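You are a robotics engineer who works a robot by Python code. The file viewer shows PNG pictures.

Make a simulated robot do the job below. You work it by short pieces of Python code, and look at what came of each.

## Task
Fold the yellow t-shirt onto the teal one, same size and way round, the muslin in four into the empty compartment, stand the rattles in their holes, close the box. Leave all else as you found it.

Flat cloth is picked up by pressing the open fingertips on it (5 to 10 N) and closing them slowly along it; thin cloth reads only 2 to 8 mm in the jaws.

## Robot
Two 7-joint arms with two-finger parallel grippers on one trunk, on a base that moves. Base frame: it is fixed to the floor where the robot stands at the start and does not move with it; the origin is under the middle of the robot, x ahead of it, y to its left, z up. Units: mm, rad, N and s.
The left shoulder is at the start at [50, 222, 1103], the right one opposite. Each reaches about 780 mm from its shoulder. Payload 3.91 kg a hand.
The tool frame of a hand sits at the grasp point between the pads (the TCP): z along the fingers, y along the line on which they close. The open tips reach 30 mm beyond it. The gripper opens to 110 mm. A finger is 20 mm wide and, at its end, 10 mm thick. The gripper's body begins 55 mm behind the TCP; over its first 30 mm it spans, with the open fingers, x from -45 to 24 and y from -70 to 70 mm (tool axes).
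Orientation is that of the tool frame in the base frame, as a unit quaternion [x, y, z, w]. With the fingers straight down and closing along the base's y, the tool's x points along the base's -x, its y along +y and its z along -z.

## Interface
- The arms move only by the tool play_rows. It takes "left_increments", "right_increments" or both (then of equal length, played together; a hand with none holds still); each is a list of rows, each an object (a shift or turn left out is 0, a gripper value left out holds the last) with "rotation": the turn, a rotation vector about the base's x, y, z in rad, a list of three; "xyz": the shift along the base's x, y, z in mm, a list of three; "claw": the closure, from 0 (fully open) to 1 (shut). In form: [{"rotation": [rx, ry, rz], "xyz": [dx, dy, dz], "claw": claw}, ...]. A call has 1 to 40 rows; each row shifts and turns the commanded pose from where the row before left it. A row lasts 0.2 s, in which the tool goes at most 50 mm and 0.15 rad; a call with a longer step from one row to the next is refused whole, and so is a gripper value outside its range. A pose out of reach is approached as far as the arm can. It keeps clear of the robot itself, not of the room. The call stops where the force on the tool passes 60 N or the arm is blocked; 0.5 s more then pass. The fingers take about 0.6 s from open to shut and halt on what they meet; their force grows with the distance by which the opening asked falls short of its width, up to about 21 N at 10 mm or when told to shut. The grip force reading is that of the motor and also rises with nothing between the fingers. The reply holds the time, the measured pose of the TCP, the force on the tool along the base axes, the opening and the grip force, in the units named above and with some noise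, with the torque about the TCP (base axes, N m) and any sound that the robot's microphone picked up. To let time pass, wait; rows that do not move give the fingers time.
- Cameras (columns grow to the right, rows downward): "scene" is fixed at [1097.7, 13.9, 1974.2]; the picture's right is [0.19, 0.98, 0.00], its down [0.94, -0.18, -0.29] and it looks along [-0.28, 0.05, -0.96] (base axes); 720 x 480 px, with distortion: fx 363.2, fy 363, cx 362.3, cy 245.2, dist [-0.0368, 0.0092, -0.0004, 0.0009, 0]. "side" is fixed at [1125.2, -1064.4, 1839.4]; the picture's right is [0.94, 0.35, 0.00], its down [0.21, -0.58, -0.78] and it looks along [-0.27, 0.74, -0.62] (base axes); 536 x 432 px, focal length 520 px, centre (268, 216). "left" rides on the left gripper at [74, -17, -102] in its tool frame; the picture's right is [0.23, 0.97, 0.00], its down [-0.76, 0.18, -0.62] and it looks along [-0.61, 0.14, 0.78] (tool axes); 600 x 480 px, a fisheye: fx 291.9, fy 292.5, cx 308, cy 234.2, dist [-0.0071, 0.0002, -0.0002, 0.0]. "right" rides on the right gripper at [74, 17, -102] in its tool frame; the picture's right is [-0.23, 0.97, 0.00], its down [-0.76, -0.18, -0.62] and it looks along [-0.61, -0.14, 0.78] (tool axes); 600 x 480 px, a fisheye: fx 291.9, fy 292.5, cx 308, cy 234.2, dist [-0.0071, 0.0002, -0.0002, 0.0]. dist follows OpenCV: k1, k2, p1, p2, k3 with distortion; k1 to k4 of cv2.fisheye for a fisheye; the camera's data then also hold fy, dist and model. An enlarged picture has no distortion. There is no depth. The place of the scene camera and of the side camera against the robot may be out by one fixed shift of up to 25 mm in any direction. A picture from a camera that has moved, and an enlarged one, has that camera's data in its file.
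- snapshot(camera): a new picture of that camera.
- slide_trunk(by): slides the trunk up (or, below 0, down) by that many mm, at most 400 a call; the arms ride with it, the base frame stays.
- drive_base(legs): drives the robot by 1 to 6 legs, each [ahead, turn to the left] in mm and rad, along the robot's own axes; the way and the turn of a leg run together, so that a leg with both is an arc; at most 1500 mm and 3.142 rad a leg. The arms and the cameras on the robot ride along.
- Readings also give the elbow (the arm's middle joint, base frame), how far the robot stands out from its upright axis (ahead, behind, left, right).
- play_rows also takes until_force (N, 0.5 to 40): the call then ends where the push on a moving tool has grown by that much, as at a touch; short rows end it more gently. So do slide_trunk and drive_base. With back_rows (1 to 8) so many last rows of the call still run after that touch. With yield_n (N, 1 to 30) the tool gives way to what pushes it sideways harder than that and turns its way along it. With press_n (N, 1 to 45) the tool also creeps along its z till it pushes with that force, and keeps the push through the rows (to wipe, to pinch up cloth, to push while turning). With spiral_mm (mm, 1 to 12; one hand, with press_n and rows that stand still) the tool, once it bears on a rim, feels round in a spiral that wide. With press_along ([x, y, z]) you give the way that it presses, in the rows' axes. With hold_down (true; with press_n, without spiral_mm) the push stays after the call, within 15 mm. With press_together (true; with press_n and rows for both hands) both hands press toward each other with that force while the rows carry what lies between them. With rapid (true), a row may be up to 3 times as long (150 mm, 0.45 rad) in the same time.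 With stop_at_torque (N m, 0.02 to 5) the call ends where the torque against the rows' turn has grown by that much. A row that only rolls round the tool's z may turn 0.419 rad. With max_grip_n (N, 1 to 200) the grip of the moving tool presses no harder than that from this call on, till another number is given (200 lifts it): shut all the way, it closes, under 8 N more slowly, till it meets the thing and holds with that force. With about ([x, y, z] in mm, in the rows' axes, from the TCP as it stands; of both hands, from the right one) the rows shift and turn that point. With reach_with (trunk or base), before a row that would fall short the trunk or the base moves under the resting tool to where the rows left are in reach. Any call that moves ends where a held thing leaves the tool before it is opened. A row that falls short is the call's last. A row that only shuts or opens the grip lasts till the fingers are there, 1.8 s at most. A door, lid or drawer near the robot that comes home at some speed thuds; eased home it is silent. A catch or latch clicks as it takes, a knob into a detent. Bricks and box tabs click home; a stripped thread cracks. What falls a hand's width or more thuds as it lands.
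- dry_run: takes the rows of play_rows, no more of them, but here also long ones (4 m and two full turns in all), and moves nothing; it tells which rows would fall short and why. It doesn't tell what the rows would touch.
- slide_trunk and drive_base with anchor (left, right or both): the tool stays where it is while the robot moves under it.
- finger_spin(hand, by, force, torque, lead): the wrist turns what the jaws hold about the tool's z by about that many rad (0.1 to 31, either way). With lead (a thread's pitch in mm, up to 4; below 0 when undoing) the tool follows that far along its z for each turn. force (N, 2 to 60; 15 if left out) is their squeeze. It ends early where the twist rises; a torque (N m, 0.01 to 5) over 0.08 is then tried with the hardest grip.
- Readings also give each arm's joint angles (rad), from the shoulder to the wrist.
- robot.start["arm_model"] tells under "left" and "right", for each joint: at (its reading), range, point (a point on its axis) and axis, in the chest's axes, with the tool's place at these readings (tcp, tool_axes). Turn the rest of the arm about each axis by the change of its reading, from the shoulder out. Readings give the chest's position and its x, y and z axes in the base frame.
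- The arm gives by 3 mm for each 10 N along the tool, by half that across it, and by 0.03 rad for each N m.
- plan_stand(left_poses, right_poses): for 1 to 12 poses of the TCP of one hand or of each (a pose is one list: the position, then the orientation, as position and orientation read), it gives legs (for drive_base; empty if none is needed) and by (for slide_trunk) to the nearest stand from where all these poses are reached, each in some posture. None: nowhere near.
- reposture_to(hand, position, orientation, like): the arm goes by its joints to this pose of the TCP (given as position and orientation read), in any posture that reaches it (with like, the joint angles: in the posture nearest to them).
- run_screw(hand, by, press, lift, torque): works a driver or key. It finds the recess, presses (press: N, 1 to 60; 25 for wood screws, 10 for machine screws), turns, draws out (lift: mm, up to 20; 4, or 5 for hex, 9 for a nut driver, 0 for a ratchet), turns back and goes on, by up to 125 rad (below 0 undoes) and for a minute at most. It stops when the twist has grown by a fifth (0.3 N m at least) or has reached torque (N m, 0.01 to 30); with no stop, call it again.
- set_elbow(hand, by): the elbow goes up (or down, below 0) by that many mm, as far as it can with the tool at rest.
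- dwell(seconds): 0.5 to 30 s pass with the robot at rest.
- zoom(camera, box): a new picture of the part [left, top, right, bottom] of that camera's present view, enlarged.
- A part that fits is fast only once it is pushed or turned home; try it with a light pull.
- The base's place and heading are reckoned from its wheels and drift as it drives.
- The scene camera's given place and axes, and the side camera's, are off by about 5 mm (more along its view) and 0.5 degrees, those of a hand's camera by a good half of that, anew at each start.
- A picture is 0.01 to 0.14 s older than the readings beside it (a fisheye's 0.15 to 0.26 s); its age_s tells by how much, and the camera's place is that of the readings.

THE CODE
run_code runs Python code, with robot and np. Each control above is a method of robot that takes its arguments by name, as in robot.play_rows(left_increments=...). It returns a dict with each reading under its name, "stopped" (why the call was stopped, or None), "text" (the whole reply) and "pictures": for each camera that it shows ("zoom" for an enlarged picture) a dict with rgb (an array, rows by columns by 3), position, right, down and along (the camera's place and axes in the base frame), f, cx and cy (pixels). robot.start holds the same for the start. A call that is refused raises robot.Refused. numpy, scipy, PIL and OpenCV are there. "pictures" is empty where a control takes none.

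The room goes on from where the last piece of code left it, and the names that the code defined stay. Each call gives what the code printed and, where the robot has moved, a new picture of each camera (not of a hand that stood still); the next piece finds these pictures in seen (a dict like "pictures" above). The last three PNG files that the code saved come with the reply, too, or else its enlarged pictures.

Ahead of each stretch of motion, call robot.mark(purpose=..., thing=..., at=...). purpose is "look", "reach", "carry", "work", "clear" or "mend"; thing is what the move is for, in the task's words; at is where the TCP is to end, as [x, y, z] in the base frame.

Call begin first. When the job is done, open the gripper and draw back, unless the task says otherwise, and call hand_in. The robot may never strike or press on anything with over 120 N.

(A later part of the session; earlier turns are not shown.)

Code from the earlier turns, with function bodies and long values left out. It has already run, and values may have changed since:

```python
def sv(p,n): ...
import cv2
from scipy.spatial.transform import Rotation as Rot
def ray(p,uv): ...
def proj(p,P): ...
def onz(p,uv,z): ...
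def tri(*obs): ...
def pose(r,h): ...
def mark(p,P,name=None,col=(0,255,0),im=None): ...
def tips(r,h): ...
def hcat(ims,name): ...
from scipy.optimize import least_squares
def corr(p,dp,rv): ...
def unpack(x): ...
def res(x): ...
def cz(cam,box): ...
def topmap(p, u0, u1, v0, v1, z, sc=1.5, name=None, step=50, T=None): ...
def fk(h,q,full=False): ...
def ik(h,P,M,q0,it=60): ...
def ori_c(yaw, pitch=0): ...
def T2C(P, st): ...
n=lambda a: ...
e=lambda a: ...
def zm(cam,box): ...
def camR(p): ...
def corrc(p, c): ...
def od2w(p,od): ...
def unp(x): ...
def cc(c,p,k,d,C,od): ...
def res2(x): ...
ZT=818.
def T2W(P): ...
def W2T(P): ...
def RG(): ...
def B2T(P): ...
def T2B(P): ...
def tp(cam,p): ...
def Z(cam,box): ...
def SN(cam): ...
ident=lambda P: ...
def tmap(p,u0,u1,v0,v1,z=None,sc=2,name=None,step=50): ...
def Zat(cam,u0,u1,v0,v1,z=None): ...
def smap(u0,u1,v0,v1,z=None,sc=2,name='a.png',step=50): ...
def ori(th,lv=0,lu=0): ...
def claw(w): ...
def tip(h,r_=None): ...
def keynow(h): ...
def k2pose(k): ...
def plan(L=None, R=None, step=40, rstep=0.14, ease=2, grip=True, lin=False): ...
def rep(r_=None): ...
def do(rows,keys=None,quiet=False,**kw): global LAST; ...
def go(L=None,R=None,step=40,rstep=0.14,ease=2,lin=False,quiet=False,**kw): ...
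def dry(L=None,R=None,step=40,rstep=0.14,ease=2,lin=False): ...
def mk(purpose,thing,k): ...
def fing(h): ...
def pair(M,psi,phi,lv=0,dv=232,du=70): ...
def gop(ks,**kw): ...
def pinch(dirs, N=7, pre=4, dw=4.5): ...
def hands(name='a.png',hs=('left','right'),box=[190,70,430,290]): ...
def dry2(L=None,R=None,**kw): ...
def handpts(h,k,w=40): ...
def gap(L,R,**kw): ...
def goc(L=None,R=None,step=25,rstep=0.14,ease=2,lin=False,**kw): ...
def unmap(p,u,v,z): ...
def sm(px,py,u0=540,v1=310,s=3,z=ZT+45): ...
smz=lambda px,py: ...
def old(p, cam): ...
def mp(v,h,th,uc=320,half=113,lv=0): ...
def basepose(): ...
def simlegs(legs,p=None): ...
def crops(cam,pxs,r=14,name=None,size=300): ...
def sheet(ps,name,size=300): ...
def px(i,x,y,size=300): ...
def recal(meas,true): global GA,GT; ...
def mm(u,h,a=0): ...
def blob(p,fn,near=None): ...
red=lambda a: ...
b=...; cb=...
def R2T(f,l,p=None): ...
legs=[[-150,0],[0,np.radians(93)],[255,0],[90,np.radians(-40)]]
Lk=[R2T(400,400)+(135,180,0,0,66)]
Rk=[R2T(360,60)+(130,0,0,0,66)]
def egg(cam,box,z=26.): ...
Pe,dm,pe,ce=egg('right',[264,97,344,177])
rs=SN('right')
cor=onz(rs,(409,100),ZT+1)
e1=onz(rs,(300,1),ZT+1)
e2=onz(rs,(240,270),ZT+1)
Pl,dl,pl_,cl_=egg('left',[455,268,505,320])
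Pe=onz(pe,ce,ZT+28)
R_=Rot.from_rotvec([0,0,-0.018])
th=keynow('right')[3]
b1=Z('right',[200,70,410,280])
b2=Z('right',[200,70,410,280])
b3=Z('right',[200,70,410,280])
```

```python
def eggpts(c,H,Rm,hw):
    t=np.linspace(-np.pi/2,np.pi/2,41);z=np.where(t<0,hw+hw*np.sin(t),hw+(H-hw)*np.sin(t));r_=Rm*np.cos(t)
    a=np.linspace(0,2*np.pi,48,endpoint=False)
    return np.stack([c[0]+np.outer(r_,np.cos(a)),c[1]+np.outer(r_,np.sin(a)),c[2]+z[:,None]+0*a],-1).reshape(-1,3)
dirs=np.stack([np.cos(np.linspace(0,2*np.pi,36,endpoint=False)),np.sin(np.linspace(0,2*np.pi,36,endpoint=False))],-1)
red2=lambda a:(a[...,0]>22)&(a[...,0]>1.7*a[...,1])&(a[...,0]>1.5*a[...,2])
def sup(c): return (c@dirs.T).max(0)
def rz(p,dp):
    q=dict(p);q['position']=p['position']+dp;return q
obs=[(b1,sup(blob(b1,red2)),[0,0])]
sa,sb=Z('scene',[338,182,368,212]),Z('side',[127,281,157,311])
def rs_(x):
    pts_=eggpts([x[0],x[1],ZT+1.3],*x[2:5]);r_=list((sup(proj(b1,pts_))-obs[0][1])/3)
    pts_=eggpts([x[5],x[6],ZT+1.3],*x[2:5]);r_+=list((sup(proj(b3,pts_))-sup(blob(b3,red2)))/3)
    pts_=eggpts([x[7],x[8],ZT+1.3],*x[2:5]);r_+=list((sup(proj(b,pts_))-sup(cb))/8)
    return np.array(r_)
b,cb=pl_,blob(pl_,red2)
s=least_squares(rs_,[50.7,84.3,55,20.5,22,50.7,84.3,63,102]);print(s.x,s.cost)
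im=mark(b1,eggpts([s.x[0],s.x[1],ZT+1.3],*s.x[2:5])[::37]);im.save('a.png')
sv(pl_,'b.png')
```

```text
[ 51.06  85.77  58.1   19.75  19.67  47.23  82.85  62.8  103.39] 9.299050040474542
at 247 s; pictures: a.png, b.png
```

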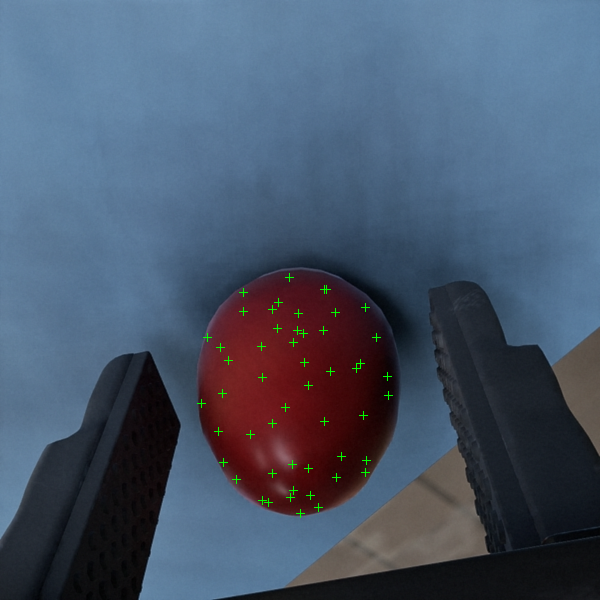

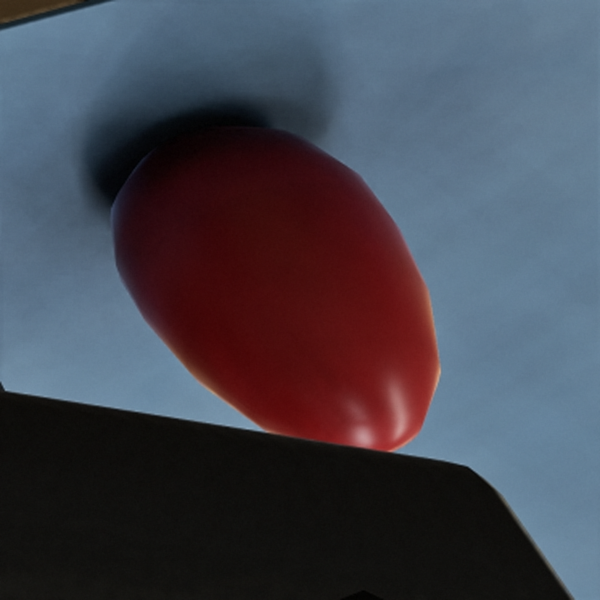

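```python
mk('mend','rattles',(47.2,82.6,7,th))
go(R=[(47.3,82.3,80,th,0,0,58),(47.3,82.3,7,th,0,0,56)],step=22,quiet=True)
do({'right_increments':[{'claw':1.0}]+[{}]*2},max_grip_n=12)
b2=Z('right',[200,70,410,300])
mk('carry','rattles',(928,229,25))
go(R=[(47.3,82.3,40,th,0,0),(55,88,120,th,0,0)],step=22)
b3=Z('right',[200,70,410,300]);sheet([b2,b3],'a.png',450)
```

```text
t 250.2 stopped None
  left [-258.   -59.4  134.5  233.6    0.    -0.1   65.9] F [1.3 2.7 0.4] gf 0.1 q [1.815, 1.34, -1.655, 1.792, -1.484, 1.707, 0.862]
  right [47.4 82.1  7.1 53.7  0.2  0.1 40.7] F [0.2 1.3 0.5] gf 10.7 q [1.581, 0.042, -1.798, 1.616, -1.574, 1.346, -1.976]
  > right joints allow a turn about the tool's z of: [4.887, -0.873]
t 252.2 stopped None
  left [-258.1  -59.4  134.4  233.6    0.    -0.1   65.9] F [1.  2.6 0.1] gf 0.1 q [1.815, 1.34, -1.655, 1.792, -1.484, 1.707, 0.862]
  right [ 55.   88.2 120.7  53.8  -0.2  -0.1  40.7] F [ 0.   1.4 -1.2] gf 10.7 q [1.759, 0.101, -1.614, 1.655, -1.382, 1.527, -2.007]
  > right joints allow a turn about the tool's z of: [5.585, -0.873]
at 252 s; pictures: scene, right, side, a.png
```

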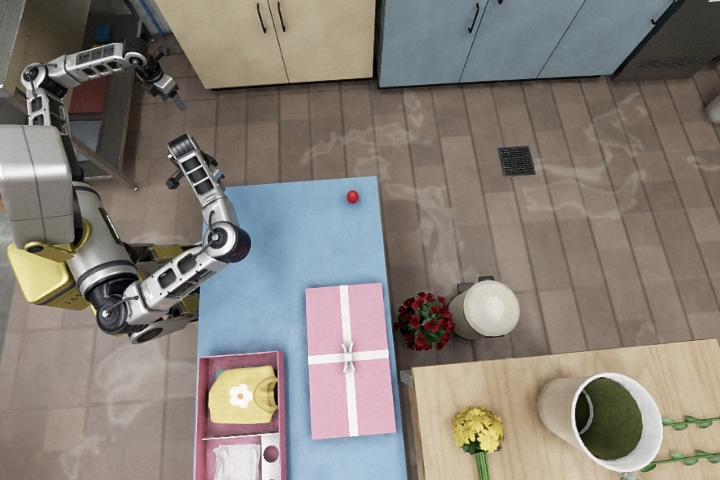

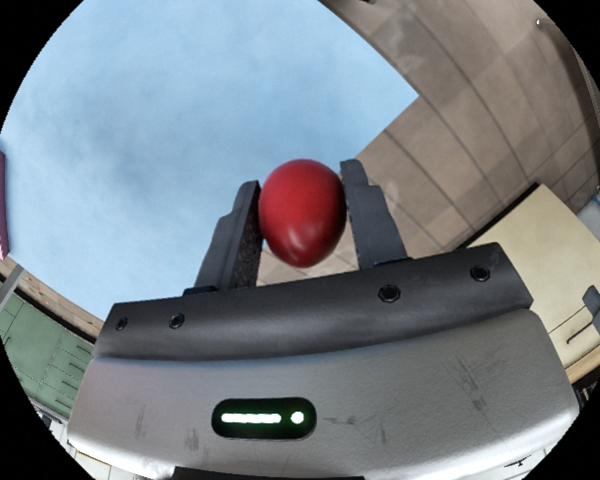

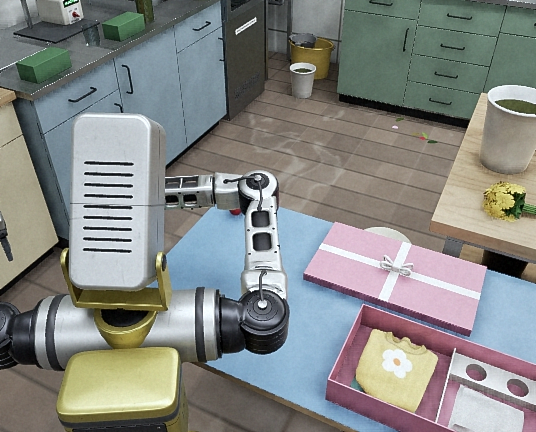

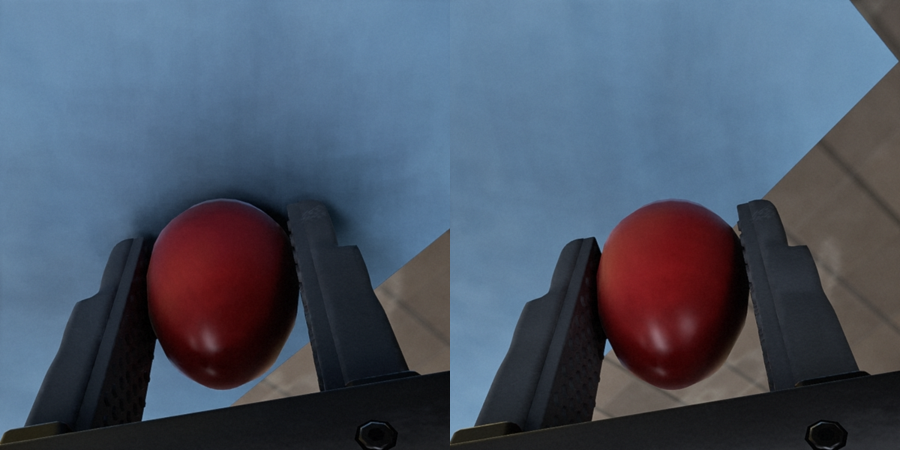

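```python
mk('reach','rattles',(83,510,7,170))
legs=[[20,np.radians(-65)]];print(basepose(),simlegs(legs))
LAST=robot.drive_base(legs=[[float(a),float(b)] for a,b in legs]);print(basepose())
thl=keynow('left')[3]
go(L=[(83,509,85,thl,0,0,60)],step=42)
Pe,dm,pe,ce=egg('left',[260,80,370,200],z=27);print(Pe,dm);sv(pe,'a.png')
```

```text
(np.float64(289.30879375121344), np.float64(-202.93720155222815), np.float64(2.09965646702569)) [(290, -184, np.float64(34.7))]
(np.float64(289.31186690996924), np.float64(-183.74631854607924), np.float64(0.9893727383036355))
t 257.3 stopped None
  left [ 83.4 508.4  84.8 169.9   0.   -0.2  59.8] F [1.6 1.3 0. ] gf 0.1 q [1.655, 1.171, -1.663, 1.021, -1.538, 1.576, 0.255]
  right [446.6 154.9 119.6  -9.9  -0.1  -0.2  40.7] F [1.3 1.8 0.1] gf 10.1 q [1.758, 0.103, -1.616, 1.656, -1.384, 1.527, -2.005]
  > left joints allow a turn about the tool's z of: [3.142, -2.618]
[ 63.53 510.23 845.  ] [39.35 46.13]
at 257 s; pictures: scene, right, left, side, a.png
```

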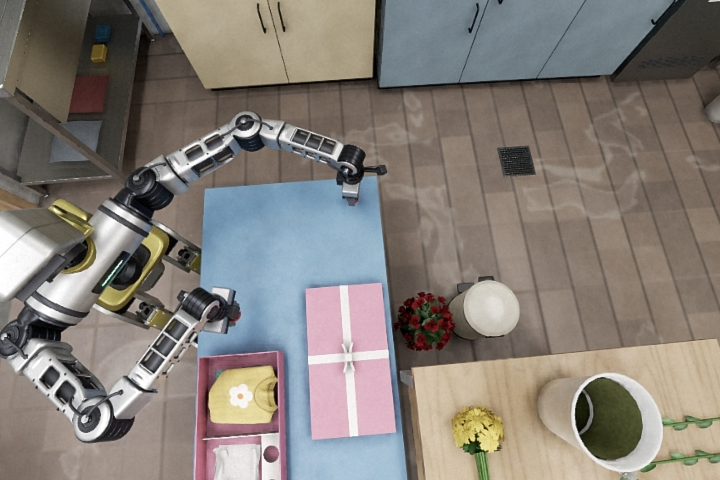

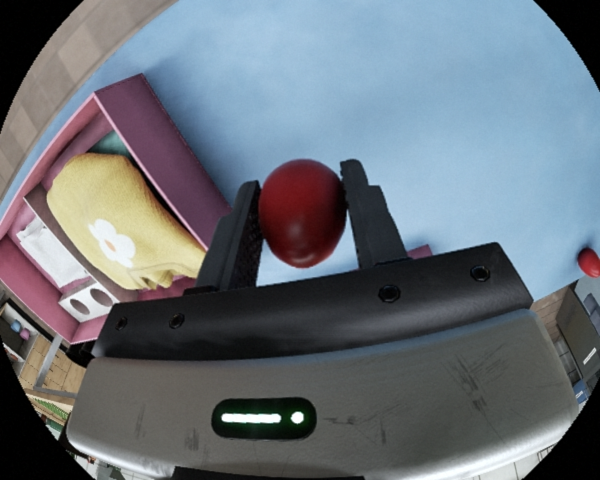

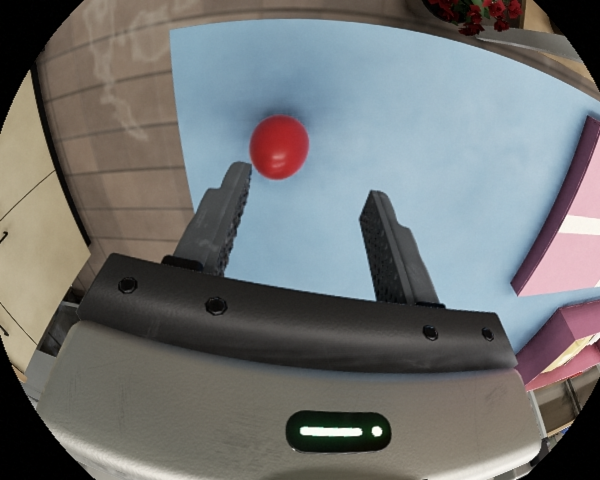

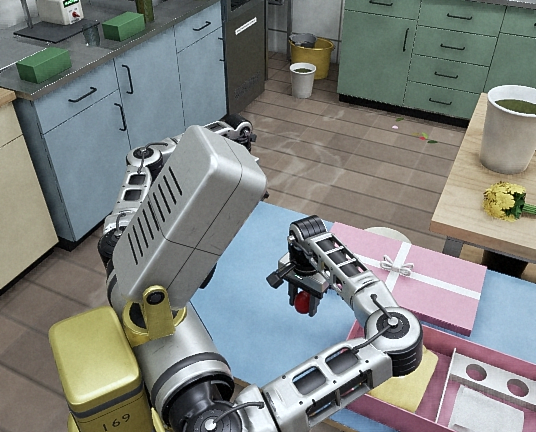

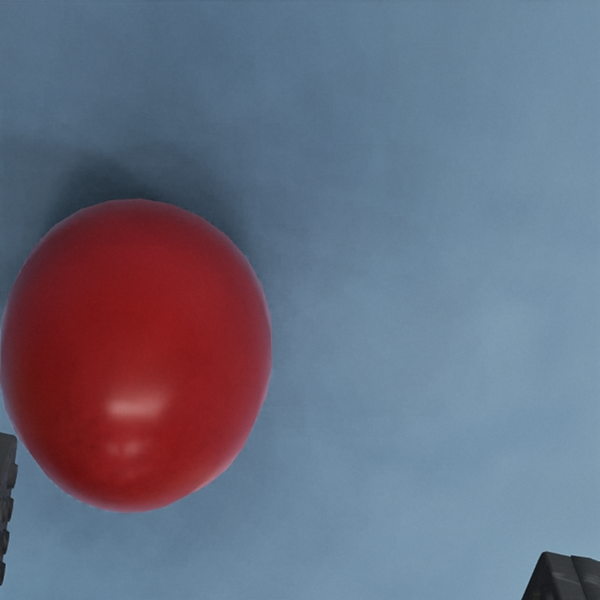

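```python
def fitegg(p,c0,free_z=False):
    sp=sup(blob(p,red2))
    f=lambda x:(sup(proj(p,eggpts([x[0],x[1],x[2] if free_z else ZT+1.3],57.5,20,20)))-sp)/3
    s=least_squares(f,[c0[0],c0[1],c0[2] if free_z else 0]);return s.x,s.cost
pe=Z('left',[235,100,325,195]);x,c_=fitegg(pe,(63,510,0));print(x,c_)
ls=SN('left');cor=onz(ls,(170,29),ZT+1);lidc=onz(ls,(518,295),ZT+23);print(cor,lidc)
recal([x,cor,lidc],[(83.2,509.6),(-1.2,598.5),(381.7,340.4)])
pe=Z('left',[235,100,325,195]);x,c_=fitegg(pe,(83,510,0));print(x,c_)
thl=keynow('left')[3]
go(L=[(x[0],x[1],62,thl,0,0,58),(x[0],x[1],7.5,thl,0,0,56)],step=22,quiet=True)
do({'left_increments':[{'claw':1.0}]+[{}]*2},max_grip_n=12)
b2=Z('left',[200,70,410,300])
mk('carry','rattles',(841,229,25,180))
go(L=[(x[0],x[1],45,thl,0,0),(130,470,115,thl,0,0),(290,370,130,thl,0,0)],step=30)
b3=Z('left',[200,70,410,300]);sheet([b2,b3],'a.png',450)
```

```text
[ 63.78 509.71   0.  ] 9.031482856733385
[-20.84 596.69 819.  ] [370.65 344.42 841.  ]
recal: turn -0.0206 shift [16.7  -0.77] rest [[-2.16  0.86]
 [-0.57  0.67]
 [ 2.73 -1.53]]
[ 81.03 510.46   0.  ] 9.006767083547643
t 260.5 stopped None
  left [ 81.3 511.1   7.8 168.7   0.2   0.2  40.7] F [ 0.3  0.9 -0.7] gf 11.9 q [1.499, 1.169, -1.726, 0.956, -1.463, 1.37, 0.183]
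  right [456.4 147.8 119.6 -11.1  -0.1  -0.2  40.7] F [1.4 1.6 0.4] gf 10.6 q [1.756, 0.103, -1.618, 1.658, -1.386, 1.525, -2.005]
  > left joints allow a turn about the tool's z of: [3.142, -2.793]
t 263.6 stopped None
  left [289.6 369.8 129.7 168.8  -0.2   0.2  40.7] F [-0.5  0.4  0.6] gf 12.4 q [1.754, 1.047, -1.63, 1.669, -1.466, 1.658, 1.03]
  right [456.3 147.8 119.6 -11.1  -0.1  -0.2  40.7] F [1.5 1.8 0.5] gf 10.5 q [1.758, 0.103, -1.616, 1.656, -1.384, 1.527, -2.005]
  > left joints allow a turn about the tool's z of: [4.014, -1.92]
at 264 s; pictures: scene, left, side, a.png
```

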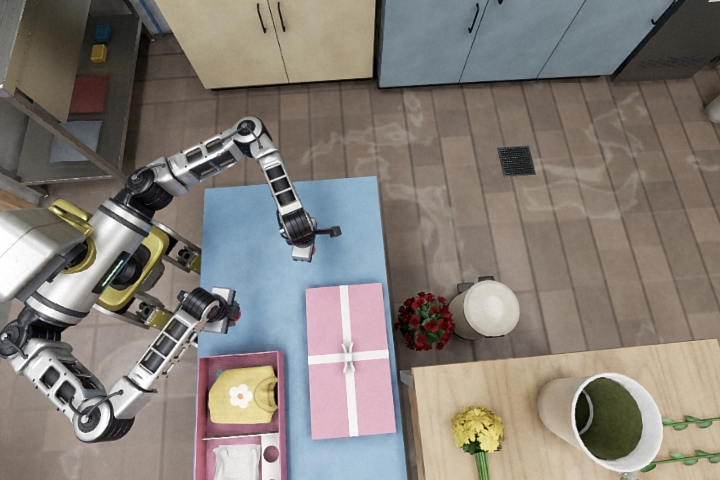

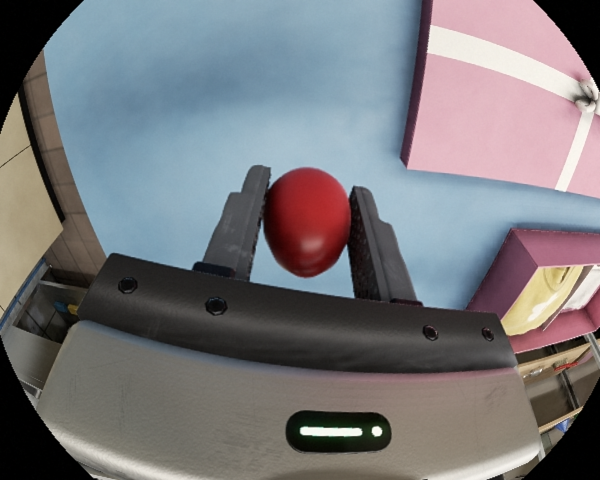

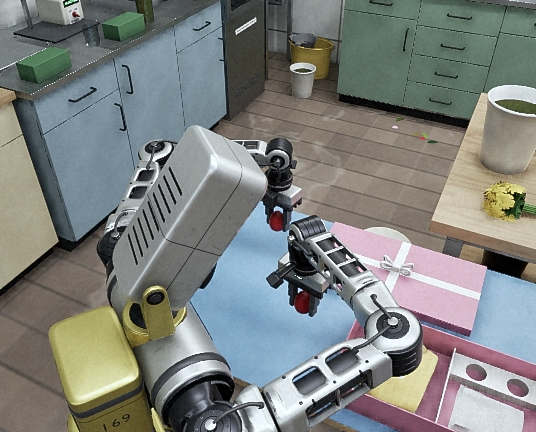

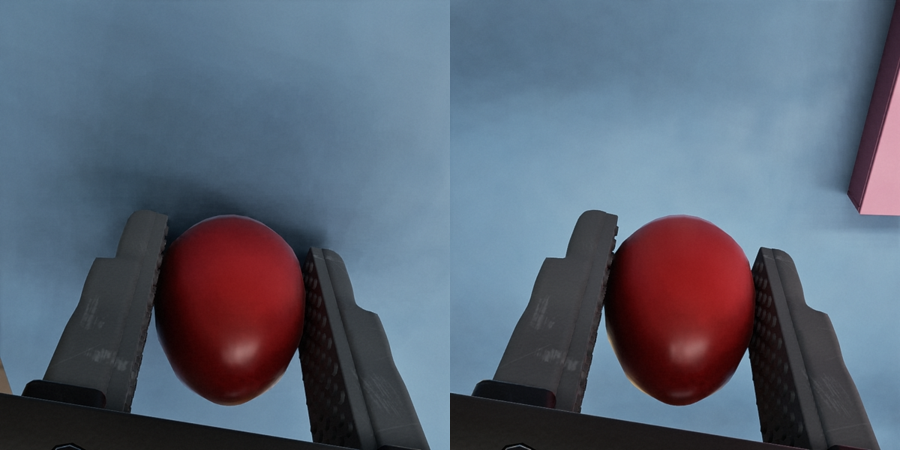

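```python
import inspect
print(basepose()); print(keynow('left'),keynow('right'))
print(LAST['text'])
```

```text
(np.float64(292.4241797084255), np.float64(-187.57759329421742), np.float64(0.9685203864579056))
[289.65 369.82 129.7  168.76  -0.17   0.16  40.7 ] [456.31 147.8  119.6  -11.08  -0.07  -0.25  40.7 ]
clock: 263.6
left_position: [832.2, -54.1, 977.7]
left_orientation: [0.81, 0.587, 0.0, 0.002]
left_force: [-0.4, 0.5, 0.6]
left_wrist_torque: [-0.17, -0.02, -0.13]
left_grip_width: 40.7
left_grip_force: 12.4
left_joint angles: [1.754, 1.047, -1.63, 1.669, -1.466, 1.658, 1.03]
left_elbow: [557.0, -137.0, 1140.0]
right_position: [971.2, -294.6, 967.6]
right_orientation: [-0.588, 0.809, 0.001, -0.002]
right_force: [1.7, 1.6, 0.5]
right_wrist_torque: [-0.11, 0.23, -0.06]
right_grip_width: 40.7
right_grip_force: 10.5
right_joint angles: [1.758, 0.103, -1.616, 1.656, -1.384, 1.527, -2.005]
right_elbow: [1169.9, -505.0, 1166.0]
left joints allow a turn about the tool's z of: [4.014, -1.92]
trunk travel left (down, up): [-354.0, 129.0]
robot x, y, heading: [769.3, -608.0, 0.846]
stands out: [540.0, 290.0, 530.0, 290.0]
chest position: [768.1, -607.9, 1111.2]
chest axes: [[0.6614, 0.7501, 0.0], [-0.7501, 0.6614, -0.0001], [-0.0001, 0.0001, 1.0]]
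at 264 s; pictures: none, as the robot has not moved
```

```python
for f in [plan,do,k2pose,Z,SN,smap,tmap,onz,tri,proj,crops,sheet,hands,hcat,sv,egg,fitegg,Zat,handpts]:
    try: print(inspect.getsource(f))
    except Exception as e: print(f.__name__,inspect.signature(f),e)
ps=[SN(c) for c in ('scene','side','left','right')]
sheet(ps,'now',600)
```

```text
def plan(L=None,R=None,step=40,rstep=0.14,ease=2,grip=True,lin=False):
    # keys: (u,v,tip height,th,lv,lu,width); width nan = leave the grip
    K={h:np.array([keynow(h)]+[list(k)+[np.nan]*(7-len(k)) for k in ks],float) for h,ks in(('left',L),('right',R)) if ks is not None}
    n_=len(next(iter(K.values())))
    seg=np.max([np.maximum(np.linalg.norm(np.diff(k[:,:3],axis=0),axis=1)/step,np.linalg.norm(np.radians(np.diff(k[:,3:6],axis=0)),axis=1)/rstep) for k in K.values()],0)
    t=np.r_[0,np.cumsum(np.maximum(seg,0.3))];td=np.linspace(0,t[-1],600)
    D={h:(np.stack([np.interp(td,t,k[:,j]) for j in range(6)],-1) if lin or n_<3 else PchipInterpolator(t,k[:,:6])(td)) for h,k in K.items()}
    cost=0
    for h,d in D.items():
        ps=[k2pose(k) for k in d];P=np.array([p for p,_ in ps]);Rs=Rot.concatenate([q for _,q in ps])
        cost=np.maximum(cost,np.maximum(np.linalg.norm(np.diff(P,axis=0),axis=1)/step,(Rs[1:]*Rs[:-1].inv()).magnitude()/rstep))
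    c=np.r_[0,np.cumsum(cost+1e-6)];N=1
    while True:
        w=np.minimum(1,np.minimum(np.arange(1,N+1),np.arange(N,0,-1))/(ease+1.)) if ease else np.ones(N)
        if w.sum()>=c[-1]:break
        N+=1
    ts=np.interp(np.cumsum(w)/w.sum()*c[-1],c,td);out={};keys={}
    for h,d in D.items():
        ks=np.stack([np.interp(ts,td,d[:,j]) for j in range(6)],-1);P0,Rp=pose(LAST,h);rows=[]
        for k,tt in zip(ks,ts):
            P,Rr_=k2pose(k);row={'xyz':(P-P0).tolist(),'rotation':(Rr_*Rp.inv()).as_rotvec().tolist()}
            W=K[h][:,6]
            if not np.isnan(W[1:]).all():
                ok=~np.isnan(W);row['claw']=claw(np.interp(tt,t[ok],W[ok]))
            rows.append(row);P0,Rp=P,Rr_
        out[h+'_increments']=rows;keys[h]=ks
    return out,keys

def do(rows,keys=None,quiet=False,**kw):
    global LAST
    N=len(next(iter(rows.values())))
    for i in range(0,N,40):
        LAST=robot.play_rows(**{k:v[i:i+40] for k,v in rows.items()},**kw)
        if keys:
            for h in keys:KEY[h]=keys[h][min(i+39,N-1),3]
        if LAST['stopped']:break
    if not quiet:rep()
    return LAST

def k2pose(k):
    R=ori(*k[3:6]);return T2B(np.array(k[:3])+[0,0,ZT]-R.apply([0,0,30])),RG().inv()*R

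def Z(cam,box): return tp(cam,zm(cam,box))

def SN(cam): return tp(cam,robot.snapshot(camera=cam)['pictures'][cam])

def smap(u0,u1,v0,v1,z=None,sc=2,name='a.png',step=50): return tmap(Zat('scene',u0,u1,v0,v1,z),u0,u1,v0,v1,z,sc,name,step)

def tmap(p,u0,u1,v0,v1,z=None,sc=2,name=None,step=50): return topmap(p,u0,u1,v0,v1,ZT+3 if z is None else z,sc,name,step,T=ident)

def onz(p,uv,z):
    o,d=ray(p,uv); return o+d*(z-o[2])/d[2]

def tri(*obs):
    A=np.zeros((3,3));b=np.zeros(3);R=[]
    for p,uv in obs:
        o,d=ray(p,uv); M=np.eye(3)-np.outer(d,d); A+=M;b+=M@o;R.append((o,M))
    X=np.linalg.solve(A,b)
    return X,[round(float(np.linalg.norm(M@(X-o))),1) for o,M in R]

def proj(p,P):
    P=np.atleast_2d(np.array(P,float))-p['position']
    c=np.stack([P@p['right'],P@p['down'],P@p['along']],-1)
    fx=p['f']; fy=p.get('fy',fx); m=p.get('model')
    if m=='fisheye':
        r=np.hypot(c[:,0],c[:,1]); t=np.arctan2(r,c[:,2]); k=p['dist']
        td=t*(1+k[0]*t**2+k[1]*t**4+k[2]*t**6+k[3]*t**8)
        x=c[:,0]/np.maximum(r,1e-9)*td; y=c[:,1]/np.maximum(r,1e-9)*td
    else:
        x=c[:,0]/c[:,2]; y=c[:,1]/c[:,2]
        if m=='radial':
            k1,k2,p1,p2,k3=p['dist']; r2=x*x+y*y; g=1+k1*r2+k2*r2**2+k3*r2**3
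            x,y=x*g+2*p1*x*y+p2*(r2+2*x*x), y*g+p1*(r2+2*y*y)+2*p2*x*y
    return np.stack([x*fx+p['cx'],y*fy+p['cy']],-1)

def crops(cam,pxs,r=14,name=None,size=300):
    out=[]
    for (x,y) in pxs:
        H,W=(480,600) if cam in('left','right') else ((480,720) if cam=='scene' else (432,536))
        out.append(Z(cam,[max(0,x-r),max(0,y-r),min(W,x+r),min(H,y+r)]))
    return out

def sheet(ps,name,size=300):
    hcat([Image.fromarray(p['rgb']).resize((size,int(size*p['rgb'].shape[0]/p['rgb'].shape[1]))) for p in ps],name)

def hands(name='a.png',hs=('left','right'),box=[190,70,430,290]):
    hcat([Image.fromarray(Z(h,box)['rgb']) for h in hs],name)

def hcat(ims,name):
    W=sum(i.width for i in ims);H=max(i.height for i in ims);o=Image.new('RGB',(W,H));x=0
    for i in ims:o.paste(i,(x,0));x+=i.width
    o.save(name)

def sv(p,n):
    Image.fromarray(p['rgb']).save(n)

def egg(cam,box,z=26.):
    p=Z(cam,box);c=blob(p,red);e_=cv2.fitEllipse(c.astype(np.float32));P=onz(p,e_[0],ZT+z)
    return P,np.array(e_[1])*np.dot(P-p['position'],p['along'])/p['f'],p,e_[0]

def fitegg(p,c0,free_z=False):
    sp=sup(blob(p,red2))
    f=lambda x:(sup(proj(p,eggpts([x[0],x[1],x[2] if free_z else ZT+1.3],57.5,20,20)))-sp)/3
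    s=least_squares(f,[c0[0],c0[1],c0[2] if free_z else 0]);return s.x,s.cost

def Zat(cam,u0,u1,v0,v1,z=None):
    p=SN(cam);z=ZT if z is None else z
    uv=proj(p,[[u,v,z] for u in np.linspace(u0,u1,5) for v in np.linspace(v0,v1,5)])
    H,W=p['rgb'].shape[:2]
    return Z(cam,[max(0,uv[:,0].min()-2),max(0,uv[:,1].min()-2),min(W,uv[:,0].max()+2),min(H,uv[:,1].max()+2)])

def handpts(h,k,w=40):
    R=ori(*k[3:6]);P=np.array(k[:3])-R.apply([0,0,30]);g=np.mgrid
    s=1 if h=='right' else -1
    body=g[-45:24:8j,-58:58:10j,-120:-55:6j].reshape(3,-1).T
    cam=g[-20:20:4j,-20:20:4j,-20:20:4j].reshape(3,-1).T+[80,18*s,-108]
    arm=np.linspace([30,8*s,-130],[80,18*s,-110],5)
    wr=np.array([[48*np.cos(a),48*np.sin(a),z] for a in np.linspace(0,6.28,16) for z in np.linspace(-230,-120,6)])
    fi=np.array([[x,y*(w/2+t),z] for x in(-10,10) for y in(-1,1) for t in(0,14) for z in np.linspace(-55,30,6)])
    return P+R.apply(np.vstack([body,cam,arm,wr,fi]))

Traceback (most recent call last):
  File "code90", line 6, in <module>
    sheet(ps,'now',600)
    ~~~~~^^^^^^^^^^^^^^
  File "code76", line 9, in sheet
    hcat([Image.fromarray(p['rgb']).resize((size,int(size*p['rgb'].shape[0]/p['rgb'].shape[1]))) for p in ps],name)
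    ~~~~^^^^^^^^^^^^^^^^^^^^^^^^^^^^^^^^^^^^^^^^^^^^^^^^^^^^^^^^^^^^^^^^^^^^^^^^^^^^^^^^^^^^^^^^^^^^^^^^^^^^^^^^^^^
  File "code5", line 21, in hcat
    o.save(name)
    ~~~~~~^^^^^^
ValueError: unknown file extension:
at 264 s; pictures: none, as the robot has not moved
```

```python
sheet(ps[:2],'a.png',800); sheet(ps[2:],'b.png',700)
smap(200,1050,-100,620,ZT+3,1.3,'c.png')
```

```text
at 264 s; pictures: a.png, b.png, c.png
```

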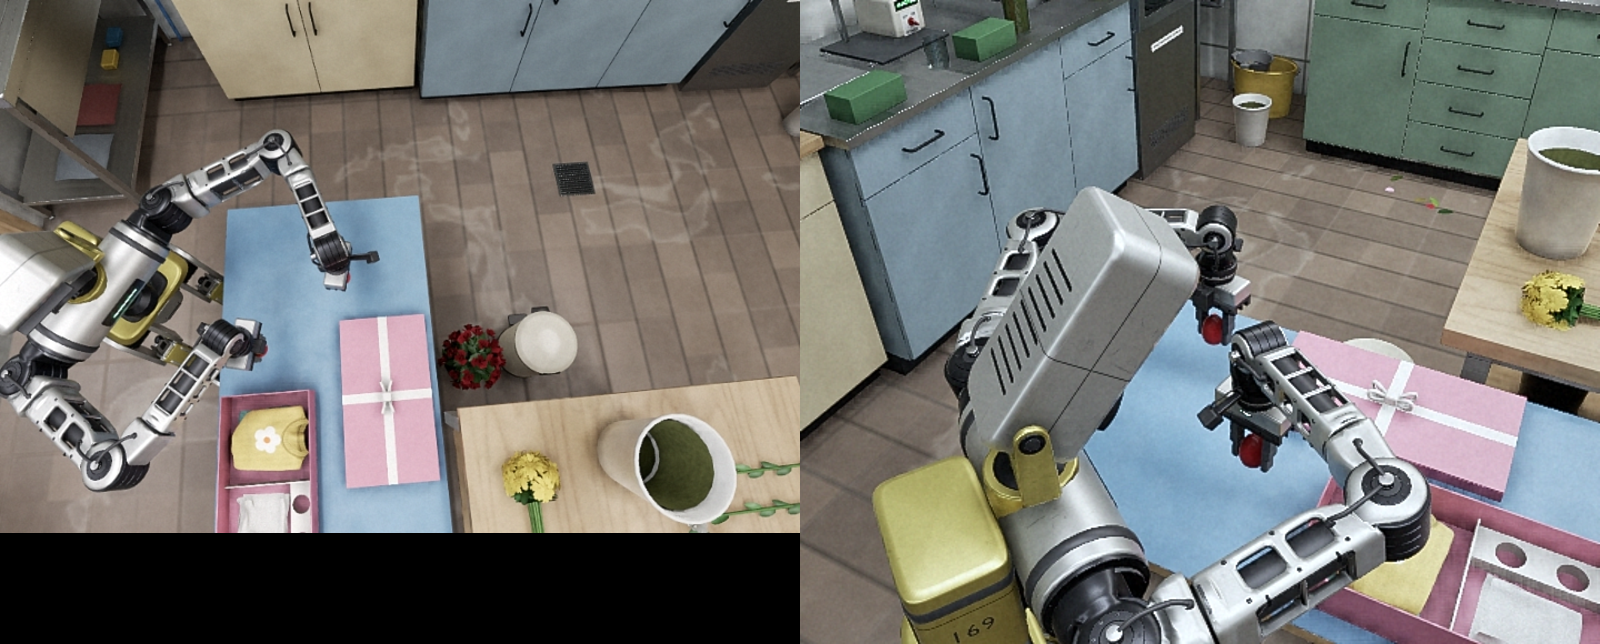

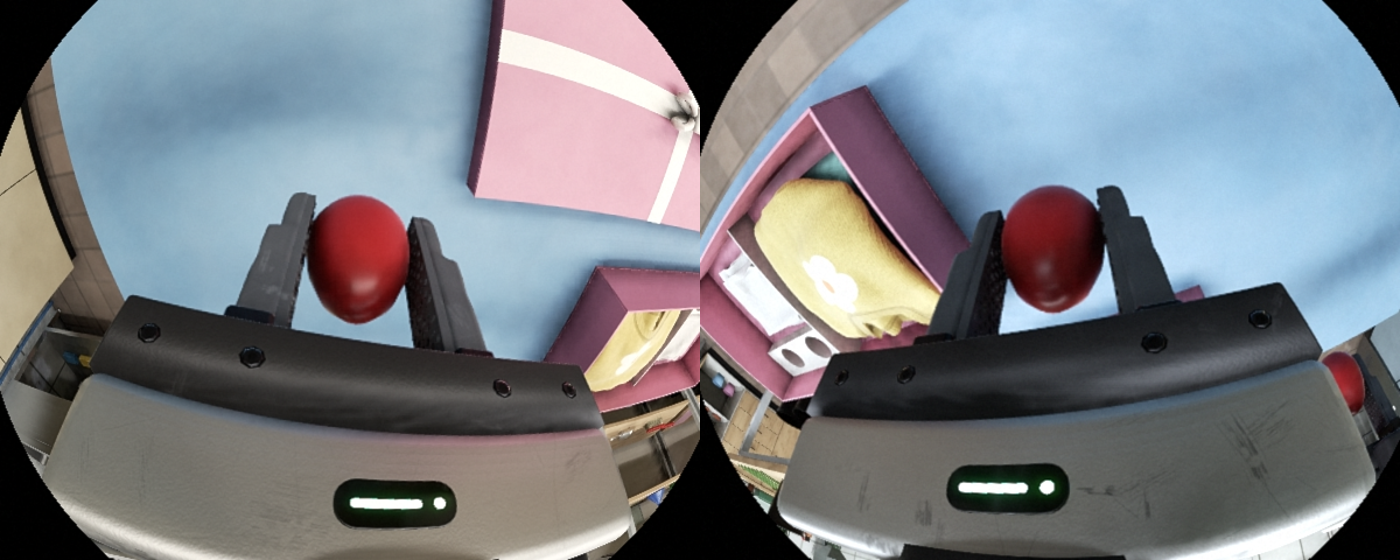

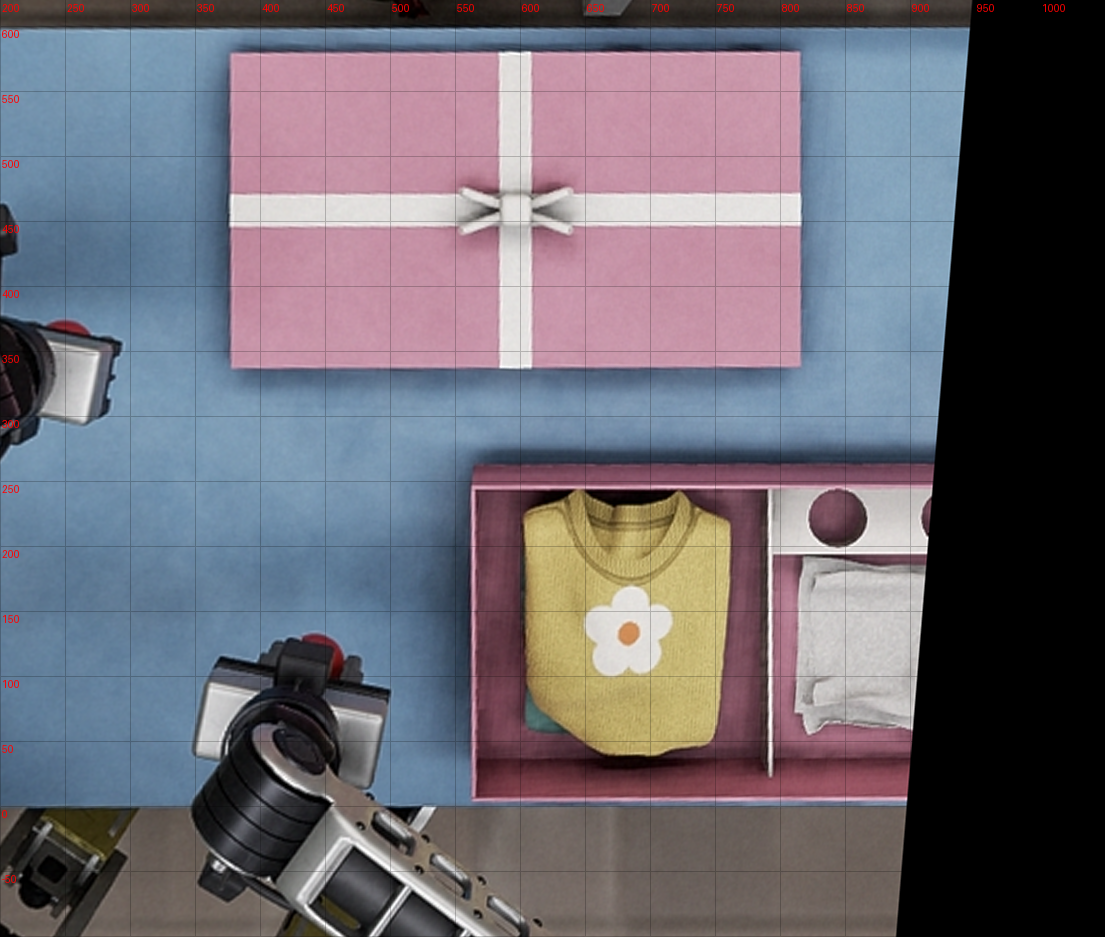

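```python
for legs in ([[-150,-0.76],[440,0],[130,1.0]],[[-140,-0.76],[430,0],[120,1.0]],[[-170,-0.8],[440,0],[130,1.04]],[[-150,-0.35],[0,-0.42],[400,0],[110,1.0]]):
    print(legs,simlegs(legs))
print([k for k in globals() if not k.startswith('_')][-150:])
```

```text
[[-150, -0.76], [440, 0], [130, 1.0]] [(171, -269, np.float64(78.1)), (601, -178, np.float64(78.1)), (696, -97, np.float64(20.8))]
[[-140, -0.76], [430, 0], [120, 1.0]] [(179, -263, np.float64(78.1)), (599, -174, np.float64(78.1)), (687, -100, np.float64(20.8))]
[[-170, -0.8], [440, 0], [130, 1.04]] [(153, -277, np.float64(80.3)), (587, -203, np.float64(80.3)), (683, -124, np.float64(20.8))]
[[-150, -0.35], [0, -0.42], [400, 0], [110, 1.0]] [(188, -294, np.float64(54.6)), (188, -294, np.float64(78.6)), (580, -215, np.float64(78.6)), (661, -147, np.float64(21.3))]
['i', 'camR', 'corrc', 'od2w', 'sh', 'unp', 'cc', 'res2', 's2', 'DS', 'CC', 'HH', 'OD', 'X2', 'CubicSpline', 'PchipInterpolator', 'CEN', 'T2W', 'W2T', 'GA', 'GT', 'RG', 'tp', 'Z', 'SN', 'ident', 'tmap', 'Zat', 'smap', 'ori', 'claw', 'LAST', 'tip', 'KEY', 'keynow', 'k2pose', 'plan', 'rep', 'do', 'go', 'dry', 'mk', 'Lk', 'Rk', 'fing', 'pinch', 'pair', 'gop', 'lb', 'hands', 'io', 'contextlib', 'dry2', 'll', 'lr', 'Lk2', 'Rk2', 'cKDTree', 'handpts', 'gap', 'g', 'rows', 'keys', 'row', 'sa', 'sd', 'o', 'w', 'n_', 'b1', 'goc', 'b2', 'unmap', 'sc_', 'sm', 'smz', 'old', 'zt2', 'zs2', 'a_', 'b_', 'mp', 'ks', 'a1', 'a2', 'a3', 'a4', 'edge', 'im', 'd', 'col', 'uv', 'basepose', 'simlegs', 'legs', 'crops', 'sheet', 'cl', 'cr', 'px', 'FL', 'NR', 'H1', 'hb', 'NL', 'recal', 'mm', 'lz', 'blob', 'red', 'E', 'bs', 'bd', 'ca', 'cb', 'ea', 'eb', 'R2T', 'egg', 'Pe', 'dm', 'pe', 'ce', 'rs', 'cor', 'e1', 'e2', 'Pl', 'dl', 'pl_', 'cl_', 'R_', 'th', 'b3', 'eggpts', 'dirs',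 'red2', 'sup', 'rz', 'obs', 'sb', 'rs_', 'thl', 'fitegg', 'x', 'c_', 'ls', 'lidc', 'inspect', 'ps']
at 264 s; pictures: none, as the robot has not moved
```

```python
p=SN('scene'); 
for q in [(0,186),(28,196),(0,215),(120,178),(60,160)]:
    print(q,[onz(p,q,z).round(0)[:2].tolist() for z in (0,400,850)])
sv(Z('scene',[0,100,260,400]),'a.png')
for legs in ([[-150,0],[-20,-0.83],[430,0],[100,1.08]],[[-140,0],[0,-0.86],[400,0],[100,1.1]],[[-130,-0.1],[-30,-0.76],[430,0],[100,1.1]]):
    print(legs,simlegs(legs))
```

```text
(0, 186) [[-548.0, -1627.0], [-316.0, -1195.0], [-55.0, -708.0]]
(28, 196) [[-466.0, -1437.0], [-250.0, -1043.0], [-8.0, -600.0]]
(0, 215) [[-354.0, -1585.0], [-161.0, -1161.0], [56.0, -684.0]]
(120, 178) [[-539.0, -882.0], [-308.0, -601.0], [-49.0, -285.0]]
(60, 160) [[-698.0, -1280.0], [-435.0, -918.0], [-139.0, -511.0]]
[[-150, 0], [-20, -0.83], [430, 0], [100, 1.08]] [(207, -311, np.float64(34.5)), (191, -321, np.float64(82.1)), (617, -262, np.float64(82.1)), (691, -202, np.float64(20.2))]
[[-140, 0], [0, -0.86], [400, 0], [100, 1.1]] [(213, -303, np.float64(34.5)), (213, -303, np.float64(83.8)), (611, -260, np.float64(83.8)), (686, -201, np.float64(20.8))]
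[[-130, -0.1], [-30, -0.76], [430, 0], [100, 1.1]] [(214, -291, np.float64(40.2)), (188, -305, np.float64(83.8)), (615, -258, np.float64(83.8)), (690, -200, np.float64(20.8))]
at 264 s; pictures: a.png
```

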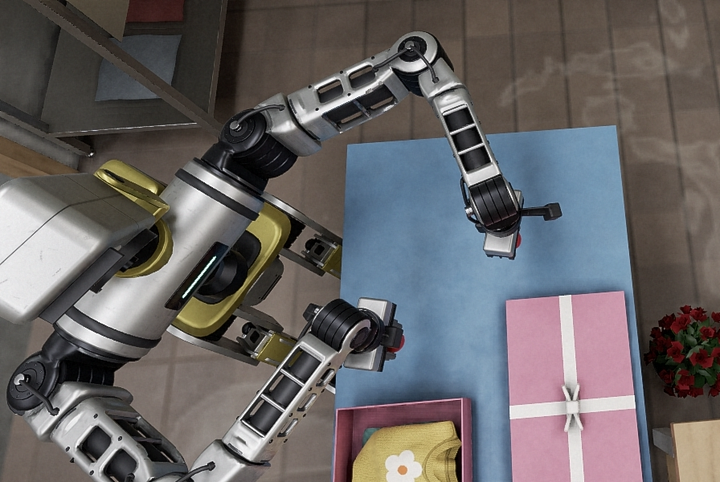

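```python
mk('carry','rattles',(770,166,120,0))
LAST=robot.drive_base(legs=[[-130,-0.1],[-30,-0.76],[430,0],[100,1.1]])
rep(); print(basepose(),90-np.degrees(basepose()[2]))
```

```text
t 272.0 stopped None
  left [551.1 350.7 129.8 182.6  -0.1  -0.2  40.7] F [ 0.2 -0.1 -1.7] gf 12.4 q [1.752, 1.042, -1.63, 1.667, -1.471, 1.665, 1.035]
  right [765.2 175.4 119.5   2.8  -0.1  -0.2  40.7] F [ 0.   0.7 -0.1] gf 10.7 q [1.758, 0.103, -1.616, 1.655, -1.384, 1.527, -2.007]
(np.float64(686.4396580388003), np.float64(-189.78277720626943), np.float64(1.2099798694274684)) 20.67326018601564
at 272 s; pictures: scene, right, left, side
```

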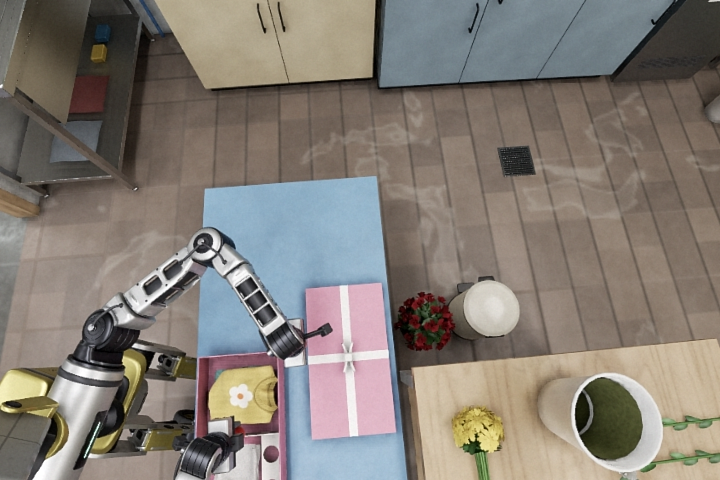

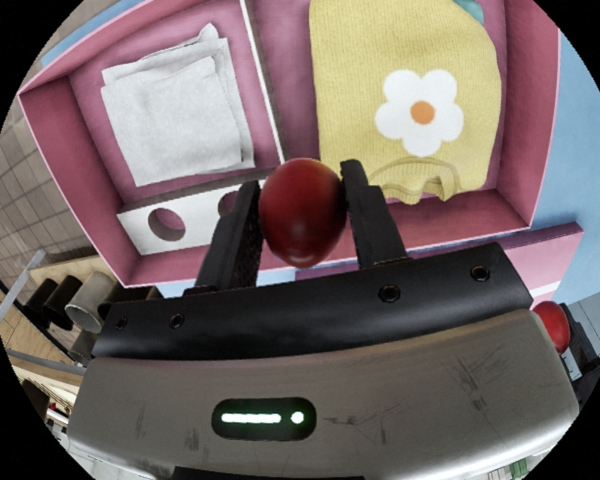

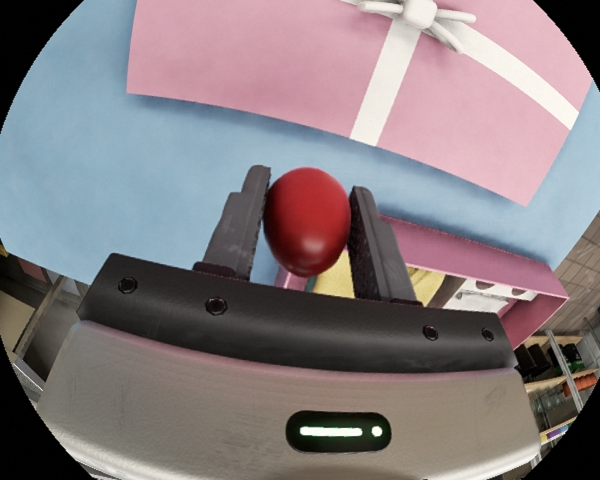

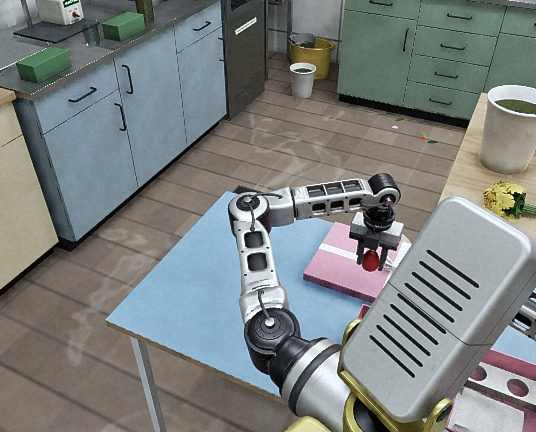

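```python
cr=crops('right',[(20,96),(124,286),(531,228)],r=12)
cl=crops('left',[(127,93),(527,206),(568,298)],r=12)
sheet(cr,'a.png',400);sheet(cl,'b.png',400)
print([p['rgb'].shape for p in cr+cl])
hb=Z('right',[110,160,270,280]); sv(hb,'c.png')
```

```text
[(600, 600, 3), (600, 600, 3), (600, 600, 3), (600, 600, 3), (600, 600, 3), (600, 600, 3)]
at 272 s; pictures: a.png, b.png, c.png
```

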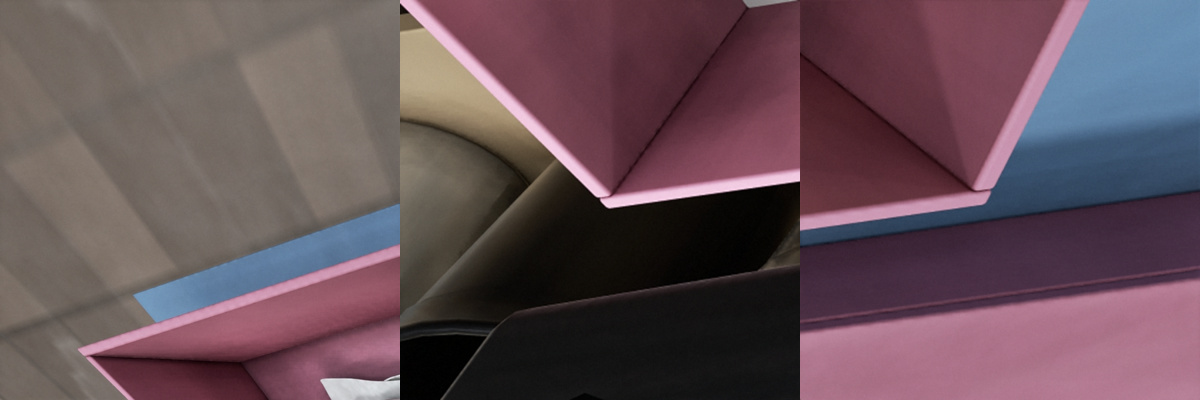

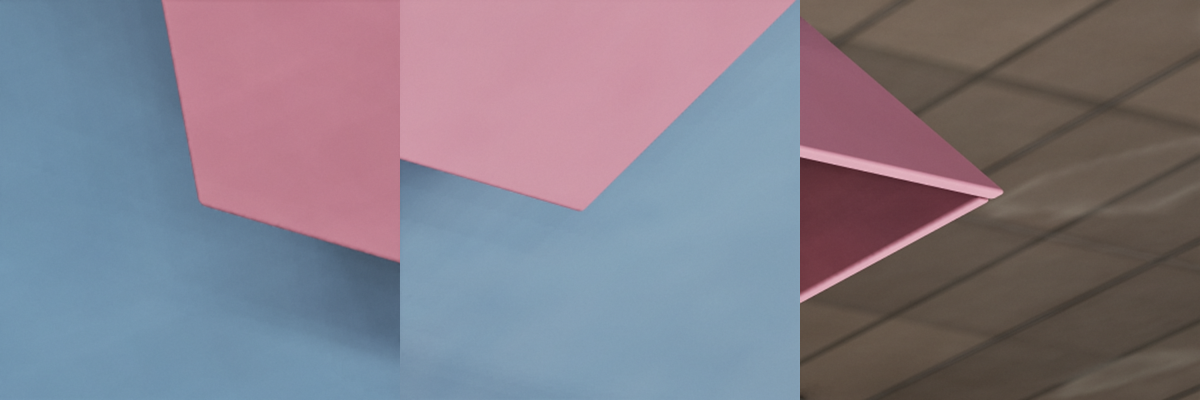

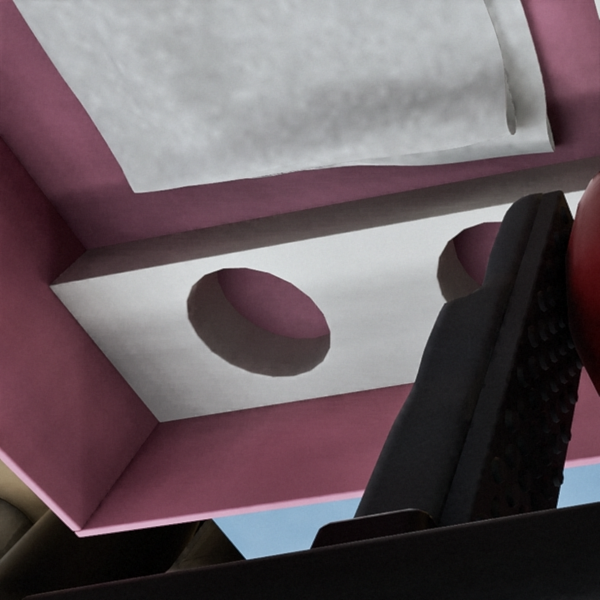

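```python
P4=lambda i,x,y: px(i,x,y,400)
m=[onz(cr[0],P4(0,78,350),ZT+72),onz(cr[1],P4(1,609,208),ZT+72),onz(cr[2],P4(2,986,205),ZT+72),
   onz(cl[0],P4(0,200,204),ZT+22.6),onz(cl[1],P4(1,583,211),ZT+22.6),onz(cl[2],P4(2,1004,191),ZT+72)]
print(np.array(m).round(1))
print(tri((cr[1],P4(1,609,208)),(cl[2],P4(2,1004,191))))
print(onz(hb,(259,322),ZT+22.5))
```

```text
[[ 990.8   46.3  890. ]
 [ 988.9  278.4  890. ]
 [ 560.3  277.5  890. ]
 [ 381.2  352.4  840.6]
 [ 819.6  352.2  840.6]
 [1002.3  270.1  890. ]]
(array([984.52, 275.12, 895.33]), [1.7, 1.7])
[927.55 240.2  840.5 ]
at 272 s; pictures: none, as the robot has not moved
```

```python
mr=[onz(cr[0],P4(0,78,350),ZT+74.6),onz(cr[1],P4(1,609,208),ZT+74.6),onz(cr[2],P4(2,986,205),ZT+74.6)]
recal(mr,[(988,36.9),(988,265.9),(566,265.9)])
hb=Z('right',[110,160,270,280])
for z in (22.5,25): print(z,onz(hb,(259,322),ZT+z), onz(hb,(51,287),ZT+z),onz(hb,(160,422),ZT+z))
for h in('left','right'):
    p=Z(h,[230,130,380,300]); k=keynow(h)
    x,c=fitegg(p,[k[0],k[1],ZT+k[2]-6],True); print(h,k.round(1),(x-[k[0],k[1],ZT+k[2]]).round(1),c)
print(basepose())
a=tmap(SN('right'),540,1010,0,300,ZT+24,2,'a.png')
```

```text
recal: turn -0.0039 shift [ 2.05 -9.75] rest [[ 0.78 -0.1 ]
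 [-0.19 -0.32]
 [-0.59  0.42]]
22.5 [929.76 230.13 840.5 ] [987.74 204.47 840.5 ] [987.89 264.63 840.5 ]
25 [927.83 228.64 843.  ] [985.17 203.26 843.  ] [985.33 262.76 843.  ]
left [553.8 342.1 129.8 182.4  -0.1  -0.2  40.7] [1.9 5.3 5.7] 526.4152676063445
right [767.2 165.9 119.5   2.5  -0.1  -0.2  40.7] [-3.1 -6.2  6.1] 600.6301255519928
(np.float64(686.9705451842408), np.float64(-198.9046108677461), np.float64(1.2060616220106672))
at 272 s; pictures: a.png
```

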